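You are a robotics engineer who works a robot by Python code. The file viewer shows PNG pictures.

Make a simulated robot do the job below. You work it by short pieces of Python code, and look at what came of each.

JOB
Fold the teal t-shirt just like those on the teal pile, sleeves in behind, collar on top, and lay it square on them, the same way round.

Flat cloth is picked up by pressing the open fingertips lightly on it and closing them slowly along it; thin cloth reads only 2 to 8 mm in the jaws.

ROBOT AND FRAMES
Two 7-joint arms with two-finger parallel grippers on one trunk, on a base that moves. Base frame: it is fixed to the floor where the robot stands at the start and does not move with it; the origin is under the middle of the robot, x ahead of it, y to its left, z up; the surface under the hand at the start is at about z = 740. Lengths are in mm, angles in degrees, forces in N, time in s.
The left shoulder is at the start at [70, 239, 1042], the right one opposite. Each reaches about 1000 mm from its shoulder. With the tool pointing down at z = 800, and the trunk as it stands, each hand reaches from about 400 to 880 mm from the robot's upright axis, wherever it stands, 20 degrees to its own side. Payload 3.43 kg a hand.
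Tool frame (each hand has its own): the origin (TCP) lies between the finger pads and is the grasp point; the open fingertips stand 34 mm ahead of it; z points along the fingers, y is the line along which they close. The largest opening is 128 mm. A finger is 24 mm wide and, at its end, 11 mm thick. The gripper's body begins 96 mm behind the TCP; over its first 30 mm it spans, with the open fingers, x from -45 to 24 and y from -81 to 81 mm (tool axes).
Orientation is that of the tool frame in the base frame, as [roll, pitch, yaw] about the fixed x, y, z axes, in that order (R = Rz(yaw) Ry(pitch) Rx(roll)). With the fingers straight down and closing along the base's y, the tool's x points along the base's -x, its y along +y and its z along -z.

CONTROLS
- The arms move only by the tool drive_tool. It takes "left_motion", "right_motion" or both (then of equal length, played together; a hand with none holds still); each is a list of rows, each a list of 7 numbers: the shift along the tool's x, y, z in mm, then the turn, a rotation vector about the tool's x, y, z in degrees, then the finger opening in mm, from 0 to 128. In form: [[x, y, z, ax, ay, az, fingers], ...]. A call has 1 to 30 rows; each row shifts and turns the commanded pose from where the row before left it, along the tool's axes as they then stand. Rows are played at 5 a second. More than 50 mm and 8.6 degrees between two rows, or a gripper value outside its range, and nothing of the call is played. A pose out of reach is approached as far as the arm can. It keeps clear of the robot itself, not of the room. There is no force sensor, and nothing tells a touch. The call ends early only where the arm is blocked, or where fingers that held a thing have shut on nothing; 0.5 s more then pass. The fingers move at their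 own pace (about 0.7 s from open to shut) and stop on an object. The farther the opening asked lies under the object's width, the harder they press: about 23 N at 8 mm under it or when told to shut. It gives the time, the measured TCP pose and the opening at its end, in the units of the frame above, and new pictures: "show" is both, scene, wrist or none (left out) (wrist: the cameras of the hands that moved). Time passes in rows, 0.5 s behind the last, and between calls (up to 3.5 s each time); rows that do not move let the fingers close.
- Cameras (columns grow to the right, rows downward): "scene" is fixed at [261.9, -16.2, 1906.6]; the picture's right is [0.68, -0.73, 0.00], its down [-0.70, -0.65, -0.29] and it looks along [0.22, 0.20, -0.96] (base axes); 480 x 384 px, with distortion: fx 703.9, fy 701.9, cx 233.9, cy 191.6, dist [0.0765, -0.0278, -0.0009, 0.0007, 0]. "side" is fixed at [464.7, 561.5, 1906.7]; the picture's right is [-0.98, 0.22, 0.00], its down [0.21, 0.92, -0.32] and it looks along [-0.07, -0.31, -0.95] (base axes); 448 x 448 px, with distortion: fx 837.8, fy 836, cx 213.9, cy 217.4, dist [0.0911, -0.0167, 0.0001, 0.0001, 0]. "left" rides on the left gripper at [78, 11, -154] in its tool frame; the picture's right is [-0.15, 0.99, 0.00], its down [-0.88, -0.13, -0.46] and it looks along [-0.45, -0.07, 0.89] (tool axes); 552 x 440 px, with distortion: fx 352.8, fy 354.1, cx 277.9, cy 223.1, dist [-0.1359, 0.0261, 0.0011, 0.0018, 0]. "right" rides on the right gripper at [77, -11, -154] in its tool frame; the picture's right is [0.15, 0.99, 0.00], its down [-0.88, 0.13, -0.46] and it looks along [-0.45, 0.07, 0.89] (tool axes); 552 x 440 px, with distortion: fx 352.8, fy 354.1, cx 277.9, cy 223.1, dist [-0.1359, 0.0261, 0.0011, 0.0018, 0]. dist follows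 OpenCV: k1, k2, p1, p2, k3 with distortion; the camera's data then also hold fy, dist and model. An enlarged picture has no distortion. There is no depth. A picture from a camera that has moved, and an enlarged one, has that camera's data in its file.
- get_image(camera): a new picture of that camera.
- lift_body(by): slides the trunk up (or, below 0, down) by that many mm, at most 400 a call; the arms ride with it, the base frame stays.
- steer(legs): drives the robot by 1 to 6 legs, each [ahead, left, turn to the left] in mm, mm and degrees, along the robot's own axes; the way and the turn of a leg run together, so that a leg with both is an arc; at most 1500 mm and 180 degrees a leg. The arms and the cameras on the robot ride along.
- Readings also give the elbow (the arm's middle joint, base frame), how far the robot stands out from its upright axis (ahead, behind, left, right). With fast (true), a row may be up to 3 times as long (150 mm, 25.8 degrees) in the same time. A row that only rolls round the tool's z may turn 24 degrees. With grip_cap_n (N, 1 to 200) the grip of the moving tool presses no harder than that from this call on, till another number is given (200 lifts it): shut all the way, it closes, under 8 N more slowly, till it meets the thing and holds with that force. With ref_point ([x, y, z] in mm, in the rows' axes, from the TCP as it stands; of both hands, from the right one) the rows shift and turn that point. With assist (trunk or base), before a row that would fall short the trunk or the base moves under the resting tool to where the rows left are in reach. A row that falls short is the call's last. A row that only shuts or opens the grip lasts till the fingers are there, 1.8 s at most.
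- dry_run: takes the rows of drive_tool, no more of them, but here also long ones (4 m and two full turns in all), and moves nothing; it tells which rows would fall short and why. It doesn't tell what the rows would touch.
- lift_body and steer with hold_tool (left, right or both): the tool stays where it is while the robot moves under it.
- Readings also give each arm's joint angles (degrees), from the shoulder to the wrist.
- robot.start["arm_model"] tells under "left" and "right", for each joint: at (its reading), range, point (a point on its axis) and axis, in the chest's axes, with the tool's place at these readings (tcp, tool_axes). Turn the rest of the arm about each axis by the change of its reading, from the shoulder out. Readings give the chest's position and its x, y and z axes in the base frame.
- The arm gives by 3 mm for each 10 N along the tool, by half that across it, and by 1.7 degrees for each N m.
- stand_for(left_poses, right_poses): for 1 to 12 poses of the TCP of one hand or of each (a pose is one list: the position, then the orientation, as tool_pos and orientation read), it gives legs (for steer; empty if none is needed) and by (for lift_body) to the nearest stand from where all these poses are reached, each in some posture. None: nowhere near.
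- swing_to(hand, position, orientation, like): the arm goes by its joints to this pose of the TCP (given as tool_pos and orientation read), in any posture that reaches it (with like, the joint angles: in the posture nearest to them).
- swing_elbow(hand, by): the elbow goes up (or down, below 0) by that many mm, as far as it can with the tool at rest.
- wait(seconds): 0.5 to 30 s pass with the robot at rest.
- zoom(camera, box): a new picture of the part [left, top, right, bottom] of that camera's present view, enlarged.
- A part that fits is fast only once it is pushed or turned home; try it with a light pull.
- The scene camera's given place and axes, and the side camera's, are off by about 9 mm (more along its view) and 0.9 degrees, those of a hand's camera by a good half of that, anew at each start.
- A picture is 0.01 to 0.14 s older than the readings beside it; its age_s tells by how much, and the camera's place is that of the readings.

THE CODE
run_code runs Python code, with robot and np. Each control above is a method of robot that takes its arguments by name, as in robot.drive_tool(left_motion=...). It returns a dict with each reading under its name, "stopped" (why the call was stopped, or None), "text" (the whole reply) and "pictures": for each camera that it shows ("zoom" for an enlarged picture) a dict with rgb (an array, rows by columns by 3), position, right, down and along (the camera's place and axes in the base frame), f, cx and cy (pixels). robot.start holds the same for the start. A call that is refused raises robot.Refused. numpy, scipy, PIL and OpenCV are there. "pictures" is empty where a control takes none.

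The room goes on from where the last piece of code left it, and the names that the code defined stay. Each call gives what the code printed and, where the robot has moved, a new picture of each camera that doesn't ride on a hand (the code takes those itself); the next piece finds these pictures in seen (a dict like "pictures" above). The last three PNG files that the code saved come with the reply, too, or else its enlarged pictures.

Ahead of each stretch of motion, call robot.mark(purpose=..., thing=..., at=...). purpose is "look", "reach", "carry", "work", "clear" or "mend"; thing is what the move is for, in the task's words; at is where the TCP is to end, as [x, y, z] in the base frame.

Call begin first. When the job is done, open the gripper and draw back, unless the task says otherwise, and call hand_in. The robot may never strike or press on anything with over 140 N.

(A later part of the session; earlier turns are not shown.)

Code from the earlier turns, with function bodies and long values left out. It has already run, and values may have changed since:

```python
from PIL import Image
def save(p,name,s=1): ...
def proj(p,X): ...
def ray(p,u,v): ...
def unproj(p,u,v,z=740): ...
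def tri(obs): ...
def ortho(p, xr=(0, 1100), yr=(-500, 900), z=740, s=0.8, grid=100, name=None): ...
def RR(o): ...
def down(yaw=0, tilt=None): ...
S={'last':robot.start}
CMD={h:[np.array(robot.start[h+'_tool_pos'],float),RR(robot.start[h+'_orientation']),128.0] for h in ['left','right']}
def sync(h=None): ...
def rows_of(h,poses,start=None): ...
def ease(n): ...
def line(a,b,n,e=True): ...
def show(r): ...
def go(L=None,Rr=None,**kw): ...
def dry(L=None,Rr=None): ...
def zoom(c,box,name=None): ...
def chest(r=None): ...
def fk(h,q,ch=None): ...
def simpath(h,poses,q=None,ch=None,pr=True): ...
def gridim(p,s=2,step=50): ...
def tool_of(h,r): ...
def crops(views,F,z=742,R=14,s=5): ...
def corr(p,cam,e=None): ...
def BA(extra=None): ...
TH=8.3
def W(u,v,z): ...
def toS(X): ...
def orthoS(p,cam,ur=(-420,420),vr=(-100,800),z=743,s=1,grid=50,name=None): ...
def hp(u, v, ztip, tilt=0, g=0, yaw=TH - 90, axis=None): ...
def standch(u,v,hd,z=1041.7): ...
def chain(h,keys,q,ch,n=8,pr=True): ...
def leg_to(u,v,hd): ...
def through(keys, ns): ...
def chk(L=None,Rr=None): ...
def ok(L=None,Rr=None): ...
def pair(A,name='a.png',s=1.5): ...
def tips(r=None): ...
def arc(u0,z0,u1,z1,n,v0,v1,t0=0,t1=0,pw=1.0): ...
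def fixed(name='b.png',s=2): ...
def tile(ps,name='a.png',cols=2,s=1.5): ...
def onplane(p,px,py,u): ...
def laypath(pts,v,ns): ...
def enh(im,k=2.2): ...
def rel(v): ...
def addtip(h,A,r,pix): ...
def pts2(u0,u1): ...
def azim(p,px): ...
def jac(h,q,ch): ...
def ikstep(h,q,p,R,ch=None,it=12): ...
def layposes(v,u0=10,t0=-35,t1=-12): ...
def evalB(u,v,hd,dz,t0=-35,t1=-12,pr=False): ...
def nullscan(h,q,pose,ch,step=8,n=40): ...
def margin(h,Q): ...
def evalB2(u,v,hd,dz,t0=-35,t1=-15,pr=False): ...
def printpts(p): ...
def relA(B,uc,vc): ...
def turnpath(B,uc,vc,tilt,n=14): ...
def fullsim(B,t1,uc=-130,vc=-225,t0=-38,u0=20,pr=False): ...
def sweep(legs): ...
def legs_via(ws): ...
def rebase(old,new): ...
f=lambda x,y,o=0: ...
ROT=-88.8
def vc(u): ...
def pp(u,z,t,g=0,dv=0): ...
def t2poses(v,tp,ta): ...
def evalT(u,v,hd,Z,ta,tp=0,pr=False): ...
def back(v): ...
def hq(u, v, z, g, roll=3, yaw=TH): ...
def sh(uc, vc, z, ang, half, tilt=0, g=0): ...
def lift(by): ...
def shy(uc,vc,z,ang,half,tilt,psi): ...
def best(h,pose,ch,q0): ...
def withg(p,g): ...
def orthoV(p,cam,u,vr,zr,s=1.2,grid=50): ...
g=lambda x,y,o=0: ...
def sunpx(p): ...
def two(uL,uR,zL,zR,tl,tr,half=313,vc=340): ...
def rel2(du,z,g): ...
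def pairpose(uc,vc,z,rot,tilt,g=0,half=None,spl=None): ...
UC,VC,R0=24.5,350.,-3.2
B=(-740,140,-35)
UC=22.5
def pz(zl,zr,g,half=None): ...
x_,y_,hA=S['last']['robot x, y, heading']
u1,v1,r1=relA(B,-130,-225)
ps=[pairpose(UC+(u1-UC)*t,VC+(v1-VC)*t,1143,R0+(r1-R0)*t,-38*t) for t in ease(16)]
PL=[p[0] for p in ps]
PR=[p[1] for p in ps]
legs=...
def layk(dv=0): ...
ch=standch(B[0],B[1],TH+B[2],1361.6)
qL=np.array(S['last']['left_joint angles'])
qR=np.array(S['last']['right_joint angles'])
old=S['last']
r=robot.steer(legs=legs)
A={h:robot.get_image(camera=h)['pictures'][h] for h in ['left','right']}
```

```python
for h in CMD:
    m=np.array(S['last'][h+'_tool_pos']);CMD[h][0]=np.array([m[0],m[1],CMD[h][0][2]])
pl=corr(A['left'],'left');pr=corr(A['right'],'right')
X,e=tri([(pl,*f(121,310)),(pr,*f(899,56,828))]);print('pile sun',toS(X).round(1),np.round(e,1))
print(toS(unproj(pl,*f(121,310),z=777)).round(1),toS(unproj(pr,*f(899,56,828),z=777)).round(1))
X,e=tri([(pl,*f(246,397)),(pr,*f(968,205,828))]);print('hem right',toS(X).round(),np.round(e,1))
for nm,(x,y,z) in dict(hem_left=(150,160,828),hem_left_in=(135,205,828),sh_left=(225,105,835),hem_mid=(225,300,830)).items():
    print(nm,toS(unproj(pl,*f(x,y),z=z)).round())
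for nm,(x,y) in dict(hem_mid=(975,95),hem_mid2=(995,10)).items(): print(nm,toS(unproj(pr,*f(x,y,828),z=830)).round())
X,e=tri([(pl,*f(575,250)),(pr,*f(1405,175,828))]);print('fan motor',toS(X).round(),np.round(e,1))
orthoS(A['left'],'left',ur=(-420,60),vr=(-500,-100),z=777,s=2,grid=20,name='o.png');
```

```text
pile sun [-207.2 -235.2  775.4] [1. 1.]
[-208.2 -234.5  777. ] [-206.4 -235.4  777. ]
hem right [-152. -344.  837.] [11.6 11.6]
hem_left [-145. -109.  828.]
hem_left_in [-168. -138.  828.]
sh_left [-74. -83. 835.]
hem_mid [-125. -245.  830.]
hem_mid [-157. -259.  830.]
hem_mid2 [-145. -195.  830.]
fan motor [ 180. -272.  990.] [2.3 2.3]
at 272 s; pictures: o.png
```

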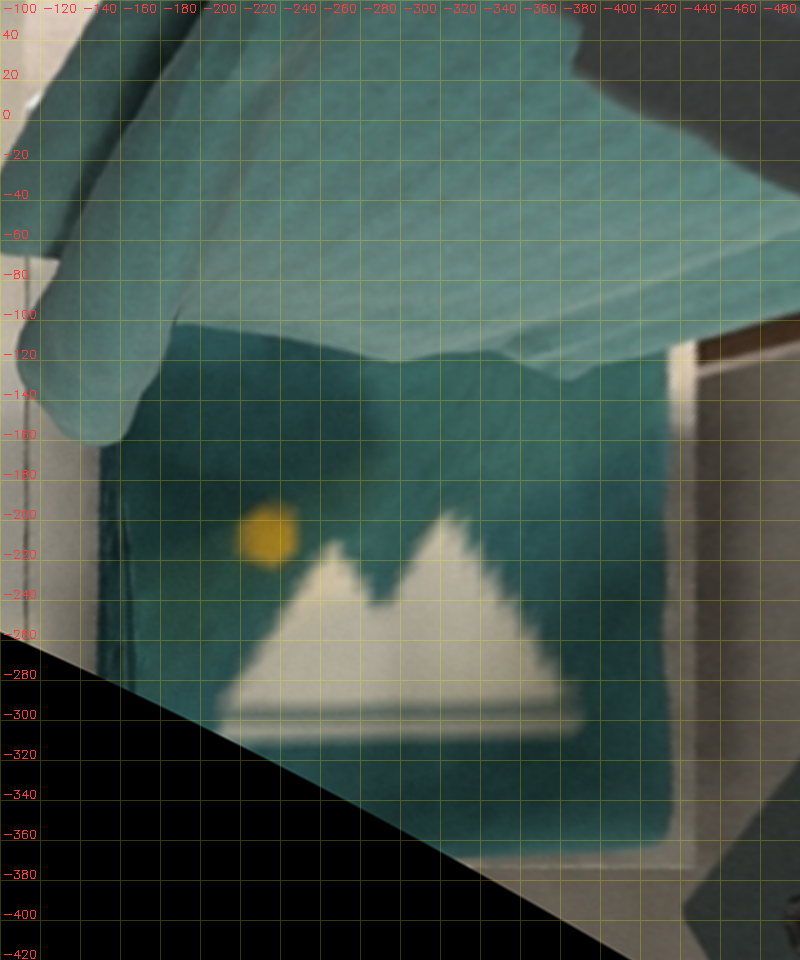

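```python
DV=-2
KS=[pp(-15,1141,-44,dv=16+DV),pp(50,1118,-45,dv=DV),pp(36,1089,-44,dv=DV),pp(-32,1068,-42,dv=DV),pp(-105,1040,-39,dv=DV),pp(-185,970,-34,dv=DV),pp(-258,892,-30,dv=DV),pp(-312,833,-27,dv=DV),pp(-338,804,-26,dv=DV)]
ns=[7,5,3,4,4,5,5,4,3]
l0=tuple(CMD['left']);r0=tuple(CMD['right'])
PL=through([l0]+[k[0] for k in KS],ns);PR=through([r0]+[k[1] for k in KS],ns)
chk(PL,PR);n1=sum(ns[:6])
if ok(PL[:n1],PR[:n1]):
    r=go(PL[:n1],PR[:n1],show='wrist');tips();A=r['pictures'];pair(A,'a.png')
```

```text
left 40 step 21.5 1.2 elbow v 20.0 154.0 q [  68.   -4. -116.   81.   46.  -95.   18.] [ 102.   20. -106.  110.   62.  -80.   53.]
right 40 step 21.5 1.2 elbow v -348.0 -306.0 q [  19.   -3.  -25.   45. -142.   67. -108.] [  68.   25.  -23.   97. -140.   97.  -87.]
every row is in reach
time 280.3; stopped None; left_tool_pos [375.2, -280.7, 997.8]; left_orientation [145.8, 3.5, 97.2]; left_opening 6.5; right_tool_pos [401.8, -447.6, 996.0]; right_orientation [145.8, -3.3, 101.8]; right_opening 7.4; 
left tip [-184.7 -216.4  969.7] cmd [-186.7 -218.7  970. ] open 6.5 elbow [-185.   70. 1315.] [85.2, 6.9, -110.0, 98.0, 52.8, -90.7, 43.0]
right tip [-182.6 -380.5  967.9] cmd [-183.3 -382.7  970. ] open 7.4 elbow [-658. -360. 1062.] [39.3, 18.8, -27.7, 91.9, -137.3, 83.5, -95.3]
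at 280 s; pictures: scene, side, a.png
```

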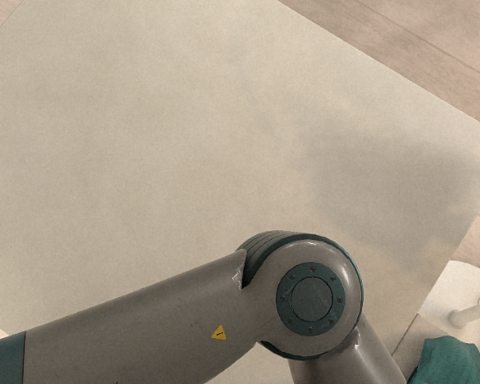

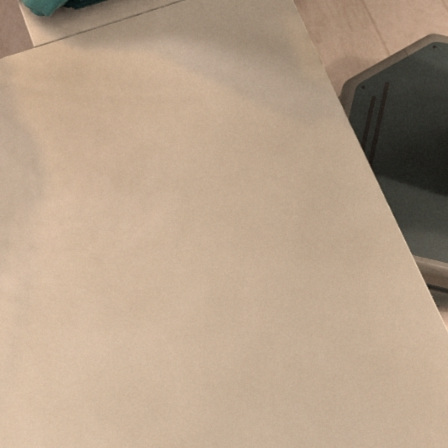

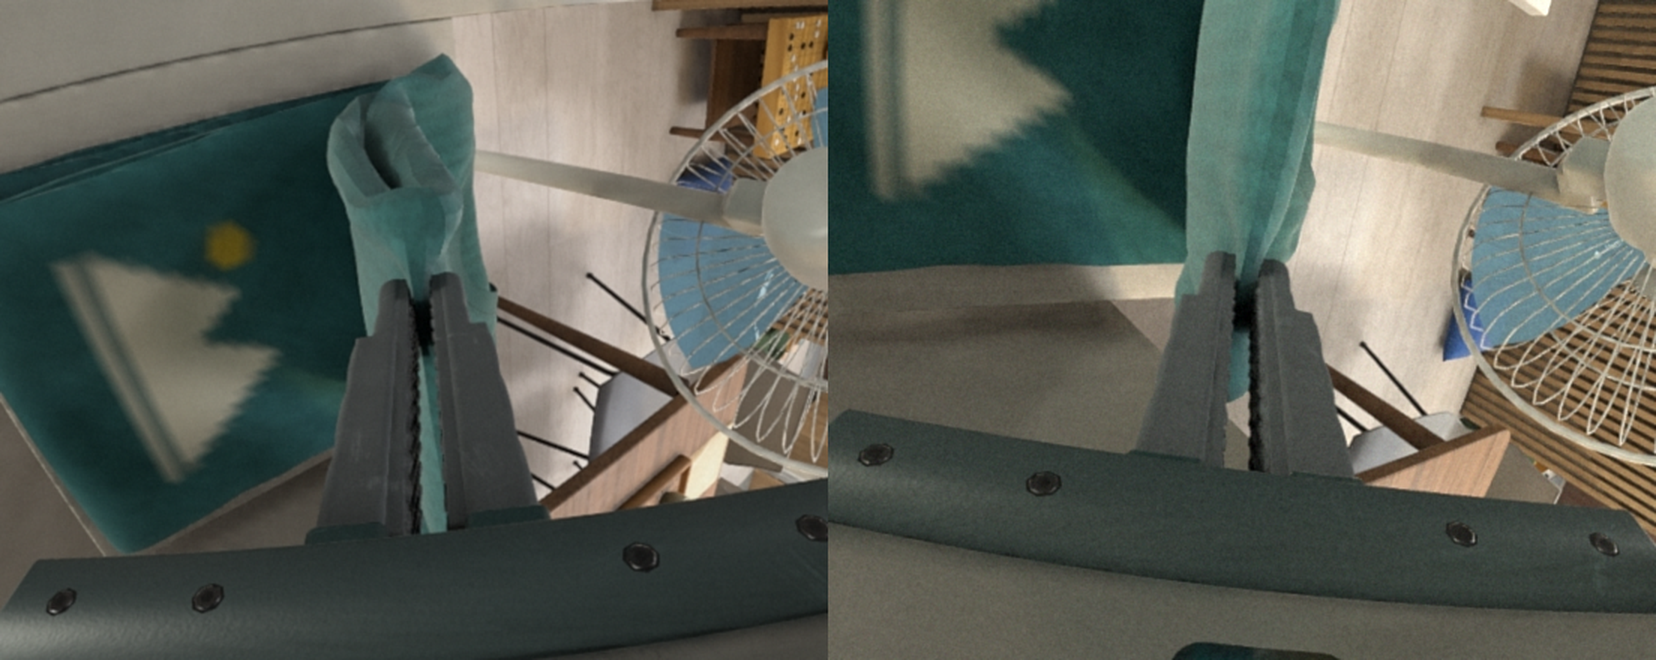

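```python
z1=zoom('scene',(390,300,480,384));z2=zoom('side',(0,0,120,80));z3=zoom('left',(190,20,370,240))
tile([dict(rgb=enh(np.asarray(z['rgb']),1.5)) for z in (z1,z2,z3)],'a.png',2,1.5)
a=robot.get_image(camera='scene')['pictures']['scene'];b=robot.get_image(camera='side')['pictures']['side']
ims=[orthoS(p_,c,ur=(-150,80),vr=(-380,-100),z=795,s=2.2,grid=20) for p_,c in ((a,'scene'),(b,'side'),(A['left'],'left'))]
Image.fromarray(np.hstack(ims)).save('o.png')
chk(PL[n1:],PR[n1:])
```

```text
left 12 step 21.1 0.9 elbow v 23.0 62.0 q [  68.   -4. -115.   89.   46.  -90.   44.] [  84.    6. -110.   97.   53.  -86.   53.]
right 12 step 21.1 0.9 elbow v -361.0 -345.0 q [  20.   20.  -28.   92. -138.   75. -100.] [  38.   28.  -27.   96. -137.   83.  -96.]
at 281 s; pictures: a.png, o.png
```

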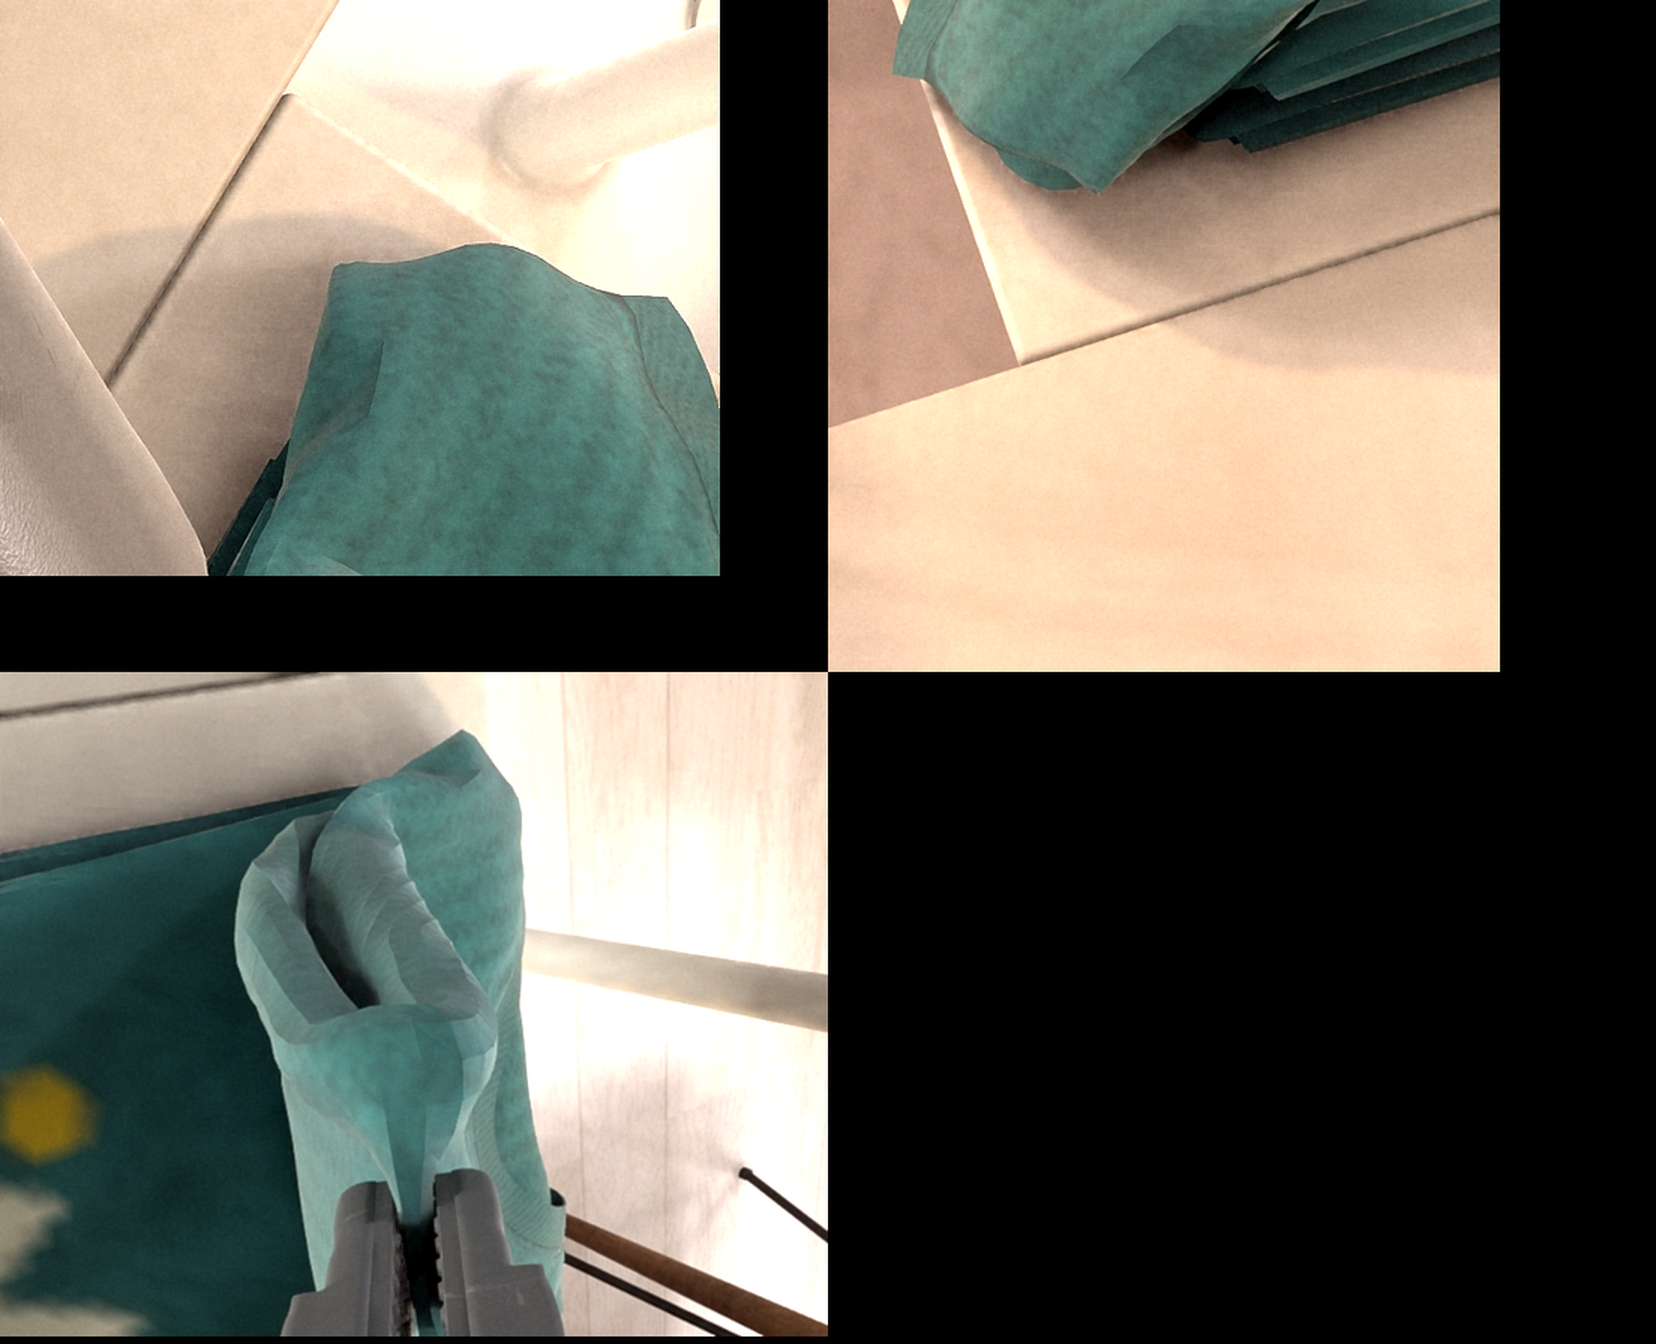

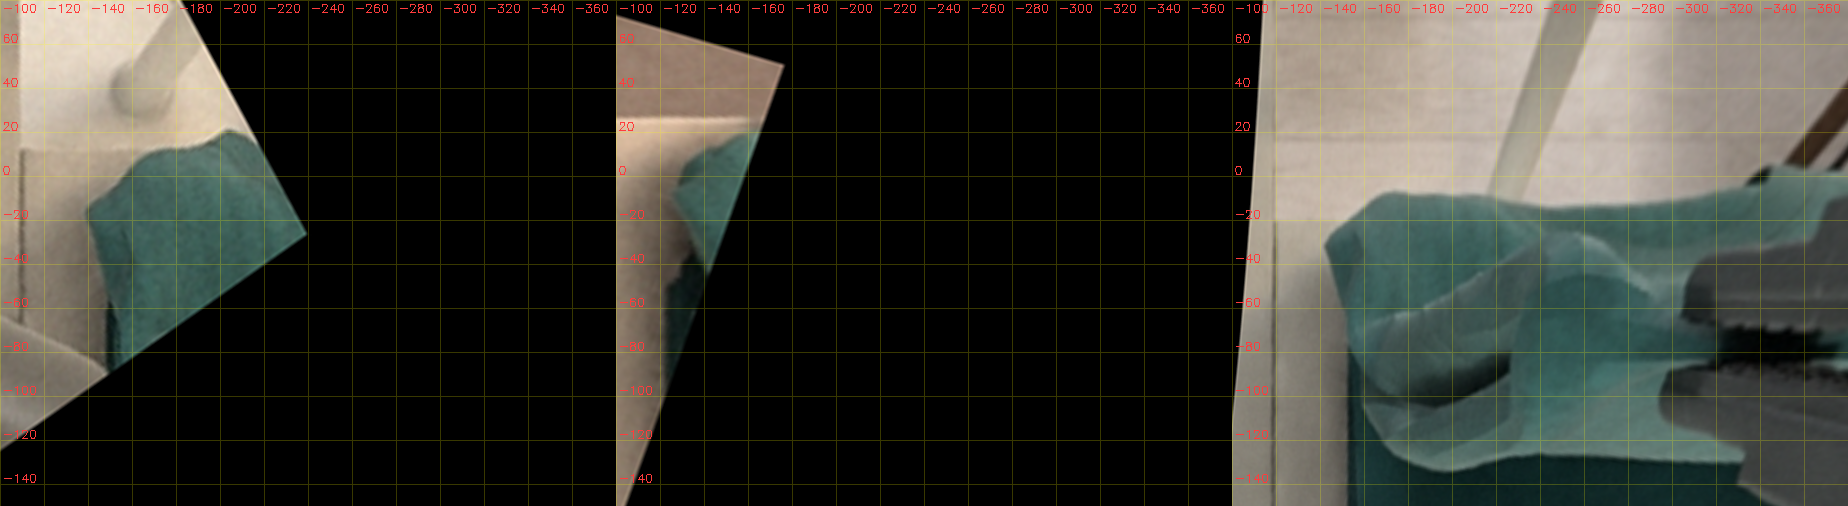

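```python
def pq(u,z,t,dv,rot,g=0): return pairpose(u,vc(u)+dv,z,rot,t,g)
KS=[pq(-235,935,-32,-11,-91),pq(-290,872,-28,-11,-91.3),pq(-322,826,-27,-8,-91),pq(-336,808,-26,-6,-90.5)]
ns=[4,4,4,3]
l0=tuple(CMD['left']);r0=tuple(CMD['right'])
PL=through([l0]+[k[0] for k in KS],ns);PR=through([r0]+[k[1] for k in KS],ns)
chk(PL,PR)
if ok(PL,PR):
    r=go(PL,PR,show='wrist');tips();A=r['pictures'];pair(A,'a.png')
    a=robot.get_image(camera='scene')['pictures']['scene']
    ims=[orthoS(p_,c,ur=(-420,60),vr=(-500,-100),z=797,s=1.55,grid=20) for p_,c in ((a,'scene'),(A['left'],'left'),(A['right'],'right'))]
    Image.fromarray(np.hstack(ims)).save('o.png')
```

```text
left 15 step 21.8 1.2 elbow v 24.0 62.0 q [  68.   -4. -115.   89.   46.  -90.   43.] [  84.    6. -110.   97.   53.  -85.   51.]
right 15 step 21.9 1.2 elbow v -364.0 -345.0 q [  20.   20.  -27.   93. -139.   76.  -98.] [  38.   28.  -26.   98. -137.   84.  -94.]
every row is in reach
time 284.7; stopped None; left_tool_pos [231.9, -309.4, 836.1]; left_orientation [153.7, 3.6, 95.8]; left_opening 6.5; right_tool_pos [254.3, -476.6, 835.4]; right_orientation [153.6, -3.6, 99.5]; right_opening 7.4; 
left tip [-334.7 -224.6  805.7] cmd [-335.3 -225.9  808. ] open 6.5 elbow [-261.   25. 1190.] [68.0, -4.0, -115.3, 89.4, 45.3, -85.8, 51.0]
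right tip [-336.6 -388.4  805. ] cmd [-336.7 -389.9  808. ] open 7.4 elbow [-801. -342. 1009.] [19.4, 28.2, -26.4, 97.0, -138.6, 75.2, -98.3]
at 285 s; pictures: scene, side, a.png, o.png
```

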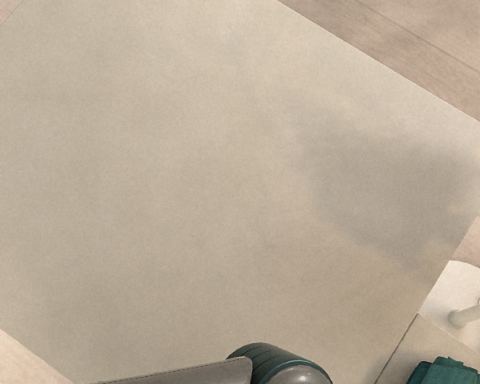

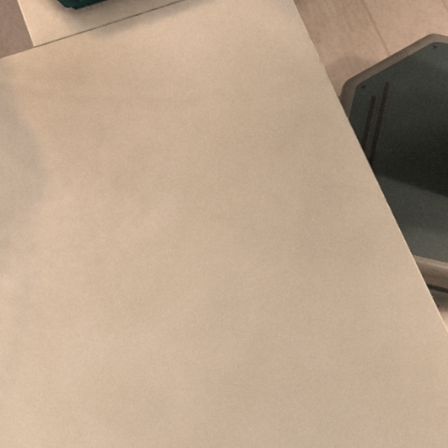

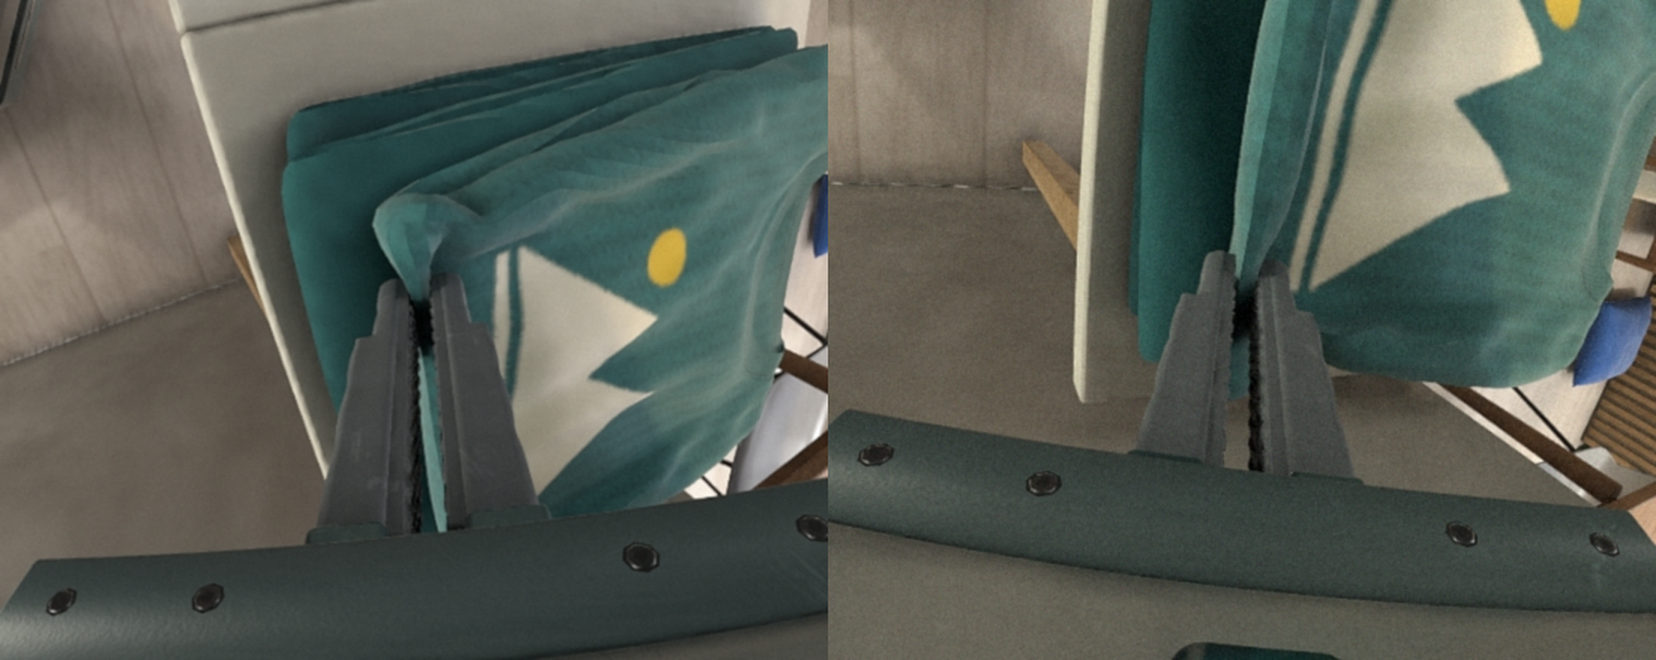

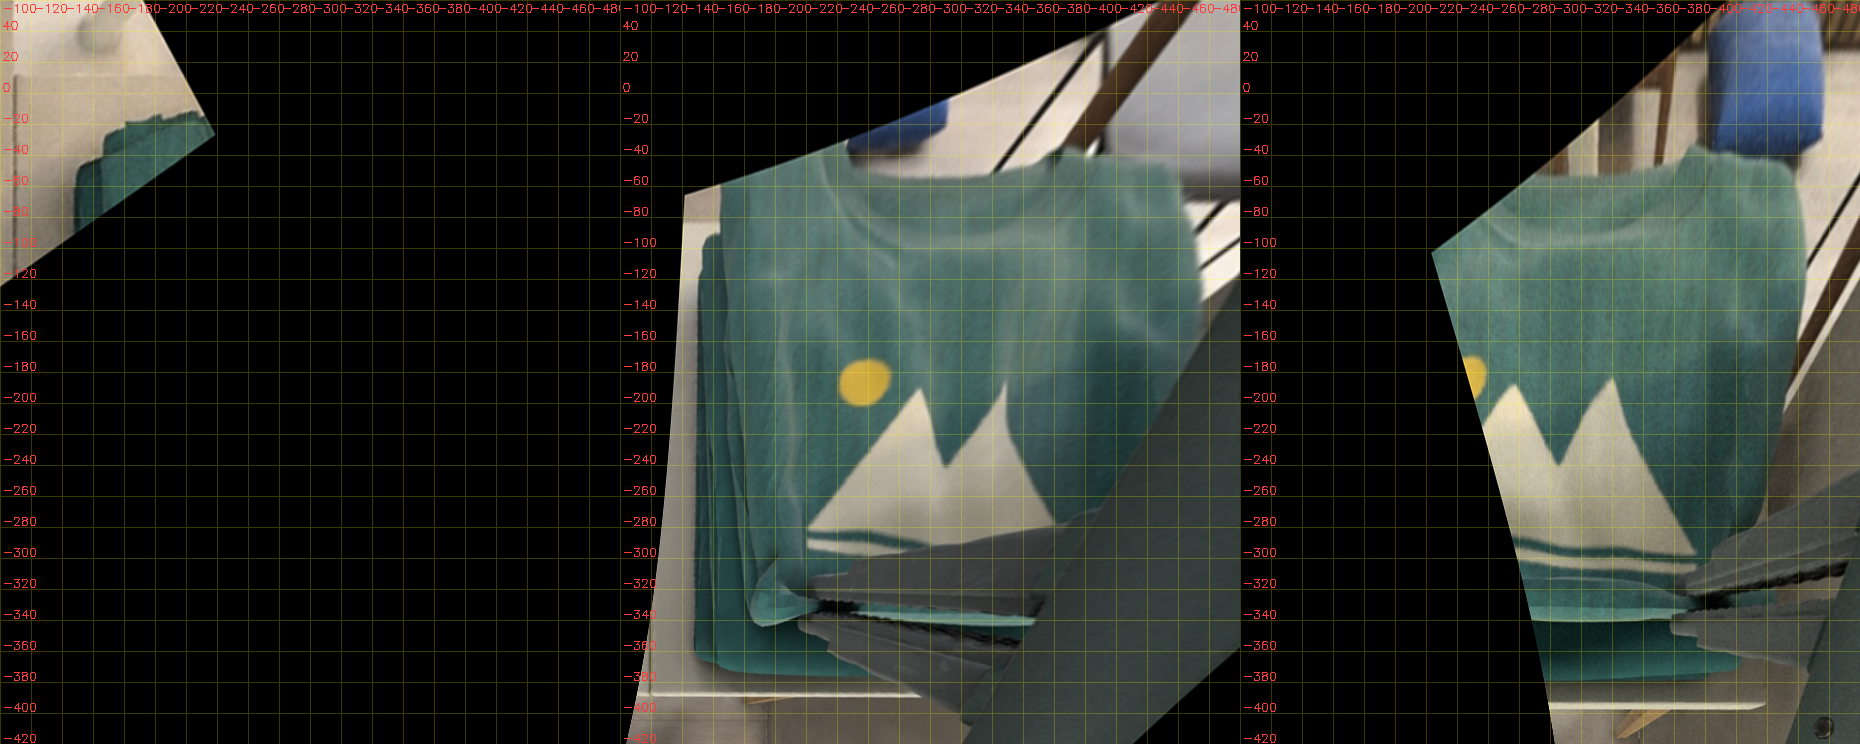

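```python
pl=corr(A['left'],'left');pr=corr(A['right'],'right');pa=corr(a,'scene')
for nm,(l_,r_) in dict(peakL=((657,318),(1542,64)),valley=((590,377),(1456,101)),peakR=((655,391),(1510,190)),tipR=((783,346),(1611,274))).items():
    X,e=tri([(pl,*f(*l_)),(pr,*f(*r_,828))]);print(nm,toS(X).round(1),np.round(e,1))
z1=zoom('scene',(400,330,480,384));z2=zoom('left',(380,0,552,170));z3=zoom('right',(420,100,552,280));z4=zoom('left',(170,60,370,230))
tile([dict(rgb=enh(np.asarray(z['rgb']),1.4)) for z in (z1,z2,z3,z4)],'a.png',2,1.5)
```

```text
peakL [-205.8 -281.4  810. ] [0.6 0.6]
valley [-244.4 -306.   801.6] [0.1 0.1]
peakR [-194.3 -339.4  804.5] [0.2 0.2]
tipR [ -29.9 -386.2  792.4] [0.8 0.8]
at 285 s; pictures: a.png
```

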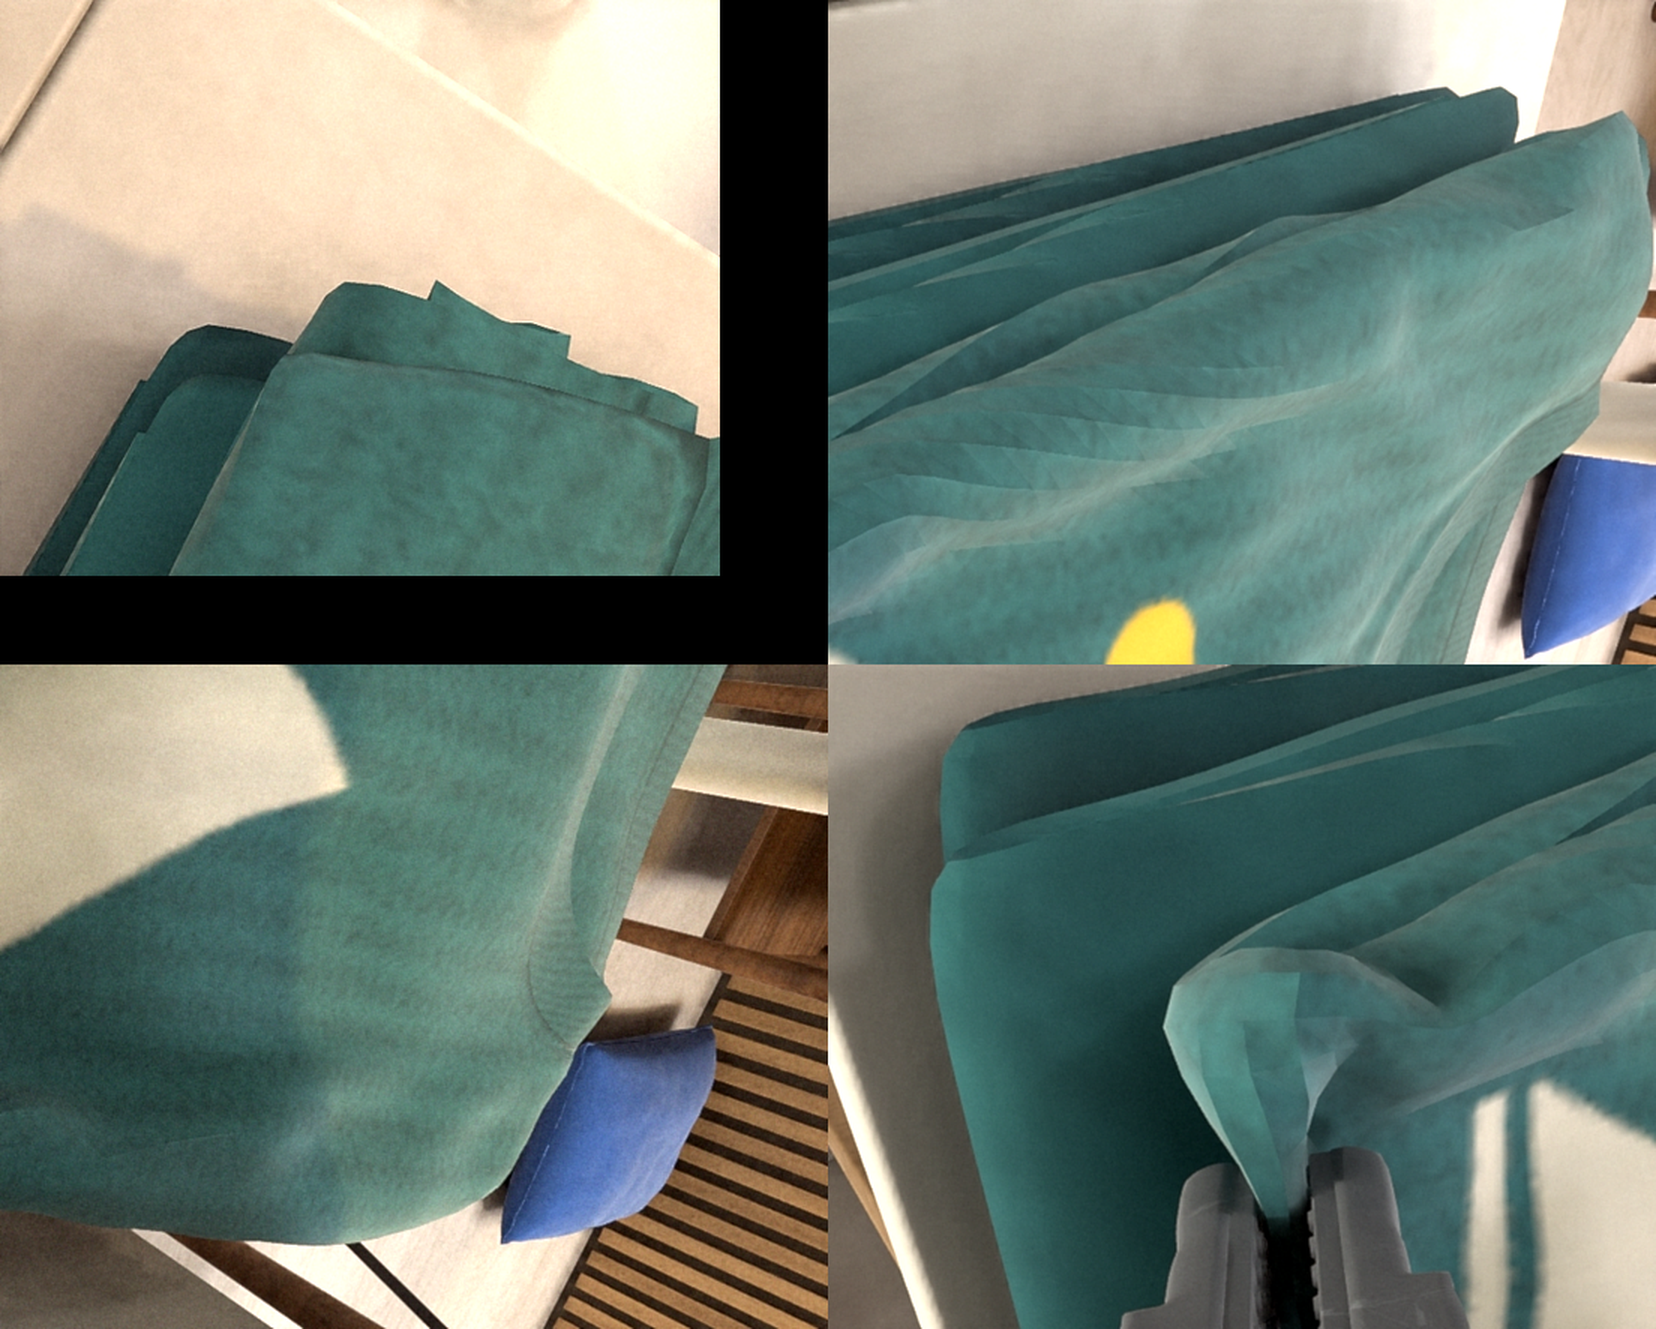

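```python
KS=[pq(-337,806,-27,-1,-88.9),pq(-339,799,-29,0,-88.6)]
l0=tuple(CMD['left']);r0=tuple(CMD['right'])
PL=through([l0]+[k[0] for k in KS],[3,3]);PR=through([r0]+[k[1] for k in KS],[3,3])
chk(PL,PR)
r=go(PL,PR,show='wrist');tips();A=r['pictures'];pair(A,'a.png')
a=robot.get_image(camera='scene')['pictures']['scene']
ims=[orthoS(p_,c,ur=(-420,60),vr=(-500,-100),z=800,s=1.55,grid=20) for p_,c in ((a,'scene'),(A['left'],'left'),(A['right'],'right'))]
Image.fromarray(np.hstack(ims)).save('o.png')
```

```text
left 6 step 3.4 0.8 elbow v 18.0 25.0 q [  67.   -6. -117.   88.   44.  -88.   51.] [  68.   -4. -115.   89.   46.  -86.   54.]
right 6 step 3.5 0.8 elbow v -345.0 -339.0 q [  18.   28.  -27.   96. -138.   71. -102.] [  20.   28.  -26.   97. -137.   76.  -99.]
time 286.5; stopped None; left_tool_pos [223.8, -305.6, 825.7]; left_orientation [150.8, 3.6, 97.5]; left_opening 6.5; right_tool_pos [251.6, -471.9, 826.3]; right_orientation [150.9, -3.4, 101.7]; right_opening 7.4; 
left tip [-340.6 -219.2  796.1] cmd [-341.  -219.9  799. ] open 6.5 elbow [-274.   18. 1181.] [66.7, -6.0, -117.4, 88.1, 43.7, -88.1, 54.8]
right tip [-337.3 -382.9  796.6] cmd [-337.  -383.9  799. ] open 7.4 elbow [-812. -338. 1006.] [17.6, 28.7, -26.2, 96.8, -137.4, 71.0, -101.4]
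at 287 s; pictures: scene, side, a.png, o.png
```

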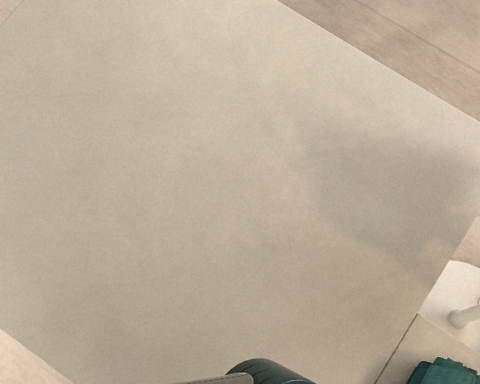

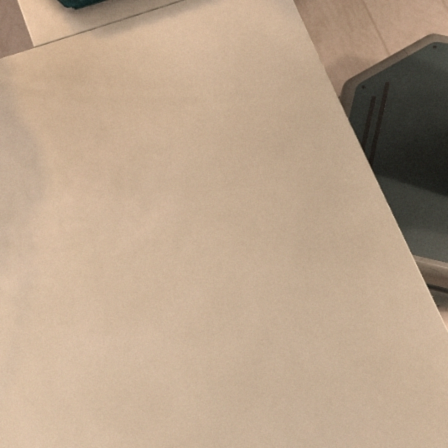

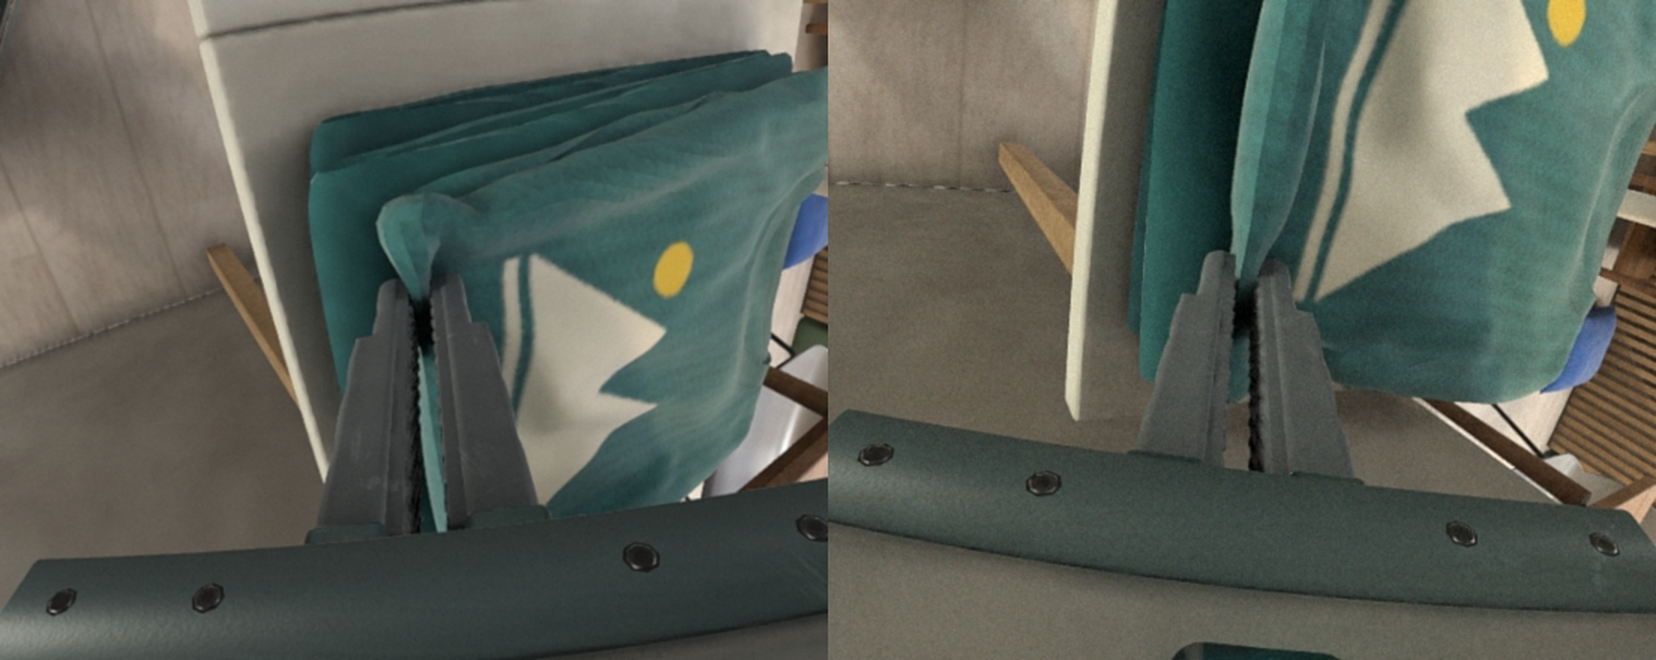

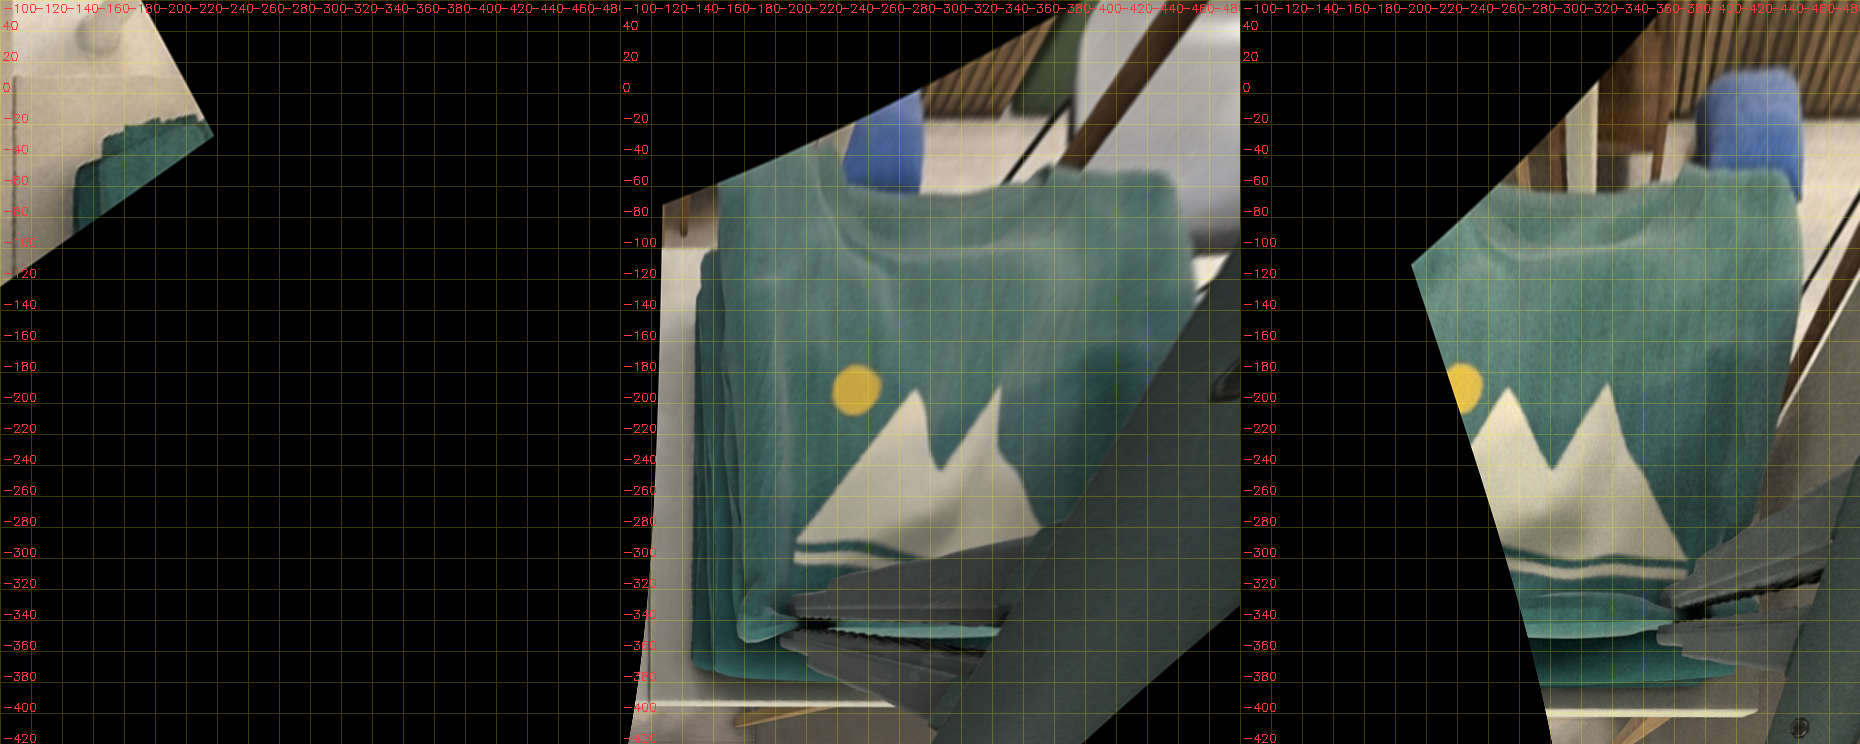

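```python
l0=tuple(CMD['left']);r0=tuple(CMD['right'])
Rl=[pq(-340,801,-29,0,-88.6,22),pq(-344,807,-29,0,-88.6,36),pq(-351,819,-29,0,-88.6,42),pq(-361,842,-28,0,-88.6,48)]
E1=pairpose(-345,-296,900,-88.6,-22,60,84,3);E2=pairpose(-215,-262,1030,-88.6,-6,90,100,2)
PL=[k[0] for k in Rl]+through([Rl[-1][0],E1[0],E2[0]],[3,8]);PR=[k[1] for k in Rl]+through([Rl[-1][1],E1[1],E2[1]],[3,8])
chk(PL,PR);print([toS(x[1]).round() for x in simpath('right',PR)])
ok(PL,PR)
```

```text
left 15 step 29.6 2.0 elbow v 9.0 162.0 q [  67.   -6. -117.   88.   44.  -93.   28.] [ 85.  21. -93. 105.  78. -88.  56.]
right 15 step 28.6 2.0 elbow v -387.0 -341.0 q [  17.   12.  -37.   80. -137.   72. -101.] [  57.   32.  -25.  107. -134.  113.  -86.]
right [  57.   12.  -37.   80. -134.  113.  -87.] elbow [  59. -484. 1154.]
[array([-799., -341., 1008.]), array([-803., -343., 1010.]), array([-809., -347., 1012.]), array([-814., -356., 1019.]), array([-799., -363., 1025.]), array([-782., -370., 1031.]), array([-762., -376., 1038.]), array([-740., -381., 1046.]), array([-716., -385., 1055.]), array([-689., -387., 1066.]), array([-662., -387., 1079.]), array([-633., -386., 1094.]), array([-604., -383., 1111.]), array([-575., -377., 1131.]), array([-546., -369., 1154.])]
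every row is in reach
at 287 s; pictures: scene, side
```

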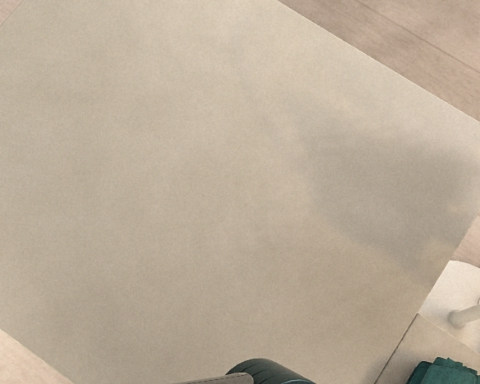

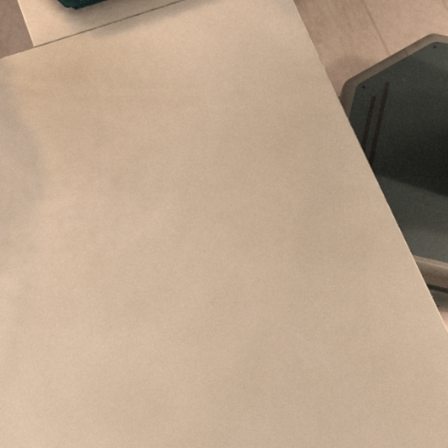

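```python
E1=pairpose(-345,-282,895,-88.6,-23,60,84,3);E2=pairpose(-190,-205,1000,-88.6,-12,90,98,2)
PL=[k[0] for k in Rl]+through([Rl[-1][0],E1[0],E2[0]],[3,8]);PR=[k[1] for k in Rl]+through([Rl[-1][1],E1[1],E2[1]],[3,8])
chk(PL,PR);ev=[toS(x[1])[1].round() for x in simpath('right',PR)];print(ev)
if min(ev)>-368 and ok(PL,PR):
    robot.mark(purpose='clear',thing='teal t-shirt',at=[float(x) for x in E2[1][0]])
    r=go(PL,PR,show='wrist');tips();A=r['pictures'];pair(A,'a.png')
    a=robot.get_image(camera='scene')['pictures']['scene']
    ims=[orthoS(p_,c,ur=(-420,60),vr=(-500,-100),z=798,s=2.2,grid=20) for p_,c in ((A['left'],'left'),(A['right'],'right'))]
    Image.fromarray(np.hstack(ims)).save('o.png')
```

```text
left 15 step 33.9 1.8 elbow v 9.0 206.0 q [  67.   -6. -117.   88.   44.  -93.   32.] [ 85.  27. -99. 112.  70. -86.  56.]
right 15 step 32.3 1.8 elbow v -371.0 -337.0 q [  17.    9.  -38.   85. -139.   72. -101.] [  52.   32.  -25.  108. -135.  108.  -83.]
right [  52.    9.  -38.   85. -139.  108.  -83.] elbow [  53. -452. 1117.]
[np.float64(-341.0), np.float64(-343.0), np.float64(-347.0), np.float64(-356.0), np.float64(-361.0), np.float64(-365.0), np.float64(-368.0), np.float64(-370.0), np.float64(-371.0), np.float64(-370.0), np.float64(-367.0), np.float64(-363.0), np.float64(-357.0), np.float64(-348.0), np.float64(-337.0)]
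at 287 s; pictures: none, as the robot has not moved
```

```python
if ok(PL,PR):
    robot.mark(purpose='clear',thing='teal t-shirt',at=[float(x) for x in E2[1][0]])
    r=go(PL,PR,show='wrist');tips();A=r['pictures'];pair(A,'a.png')
    a=robot.get_image(camera='scene')['pictures']['scene']
    ims=[orthoS(p_,c,ur=(-420,60),vr=(-500,-100),z=798,s=2.2,grid=20) for p_,c in ((A['left'],'left'),(A['right'],'right'))]
    Image.fromarray(np.hstack(ims)).save('o.png')
```

```text
every row is in reach
time 290.5; stopped None; left_tool_pos [363.6, -171.2, 1031.0]; left_orientation [167.8, 2.2, 99.1]; left_opening 89.9; right_tool_pos [395.6, -366.8, 1030.1]; right_orientation [168.2, -1.8, 100.3]; right_opening 89.9; 
left tip [-192.2 -105.4  997.8] cmd [-192.4 -107.  1000. ] open 89.9 elbow [-129.  206. 1325.] [85.5, 26.8, -99.3, 111.7, 69.7, -86.2, 33.0]
right tip [-189.1 -301.1  996.8] cmd [-187.6 -303.  1000. ] open 89.9 elbow [-573. -379. 1150.] [56.9, 15.5, -49.6, 87.0, -128.4, 101.1, -75.3]
at 291 s; pictures: scene, side, a.png, o.png
```

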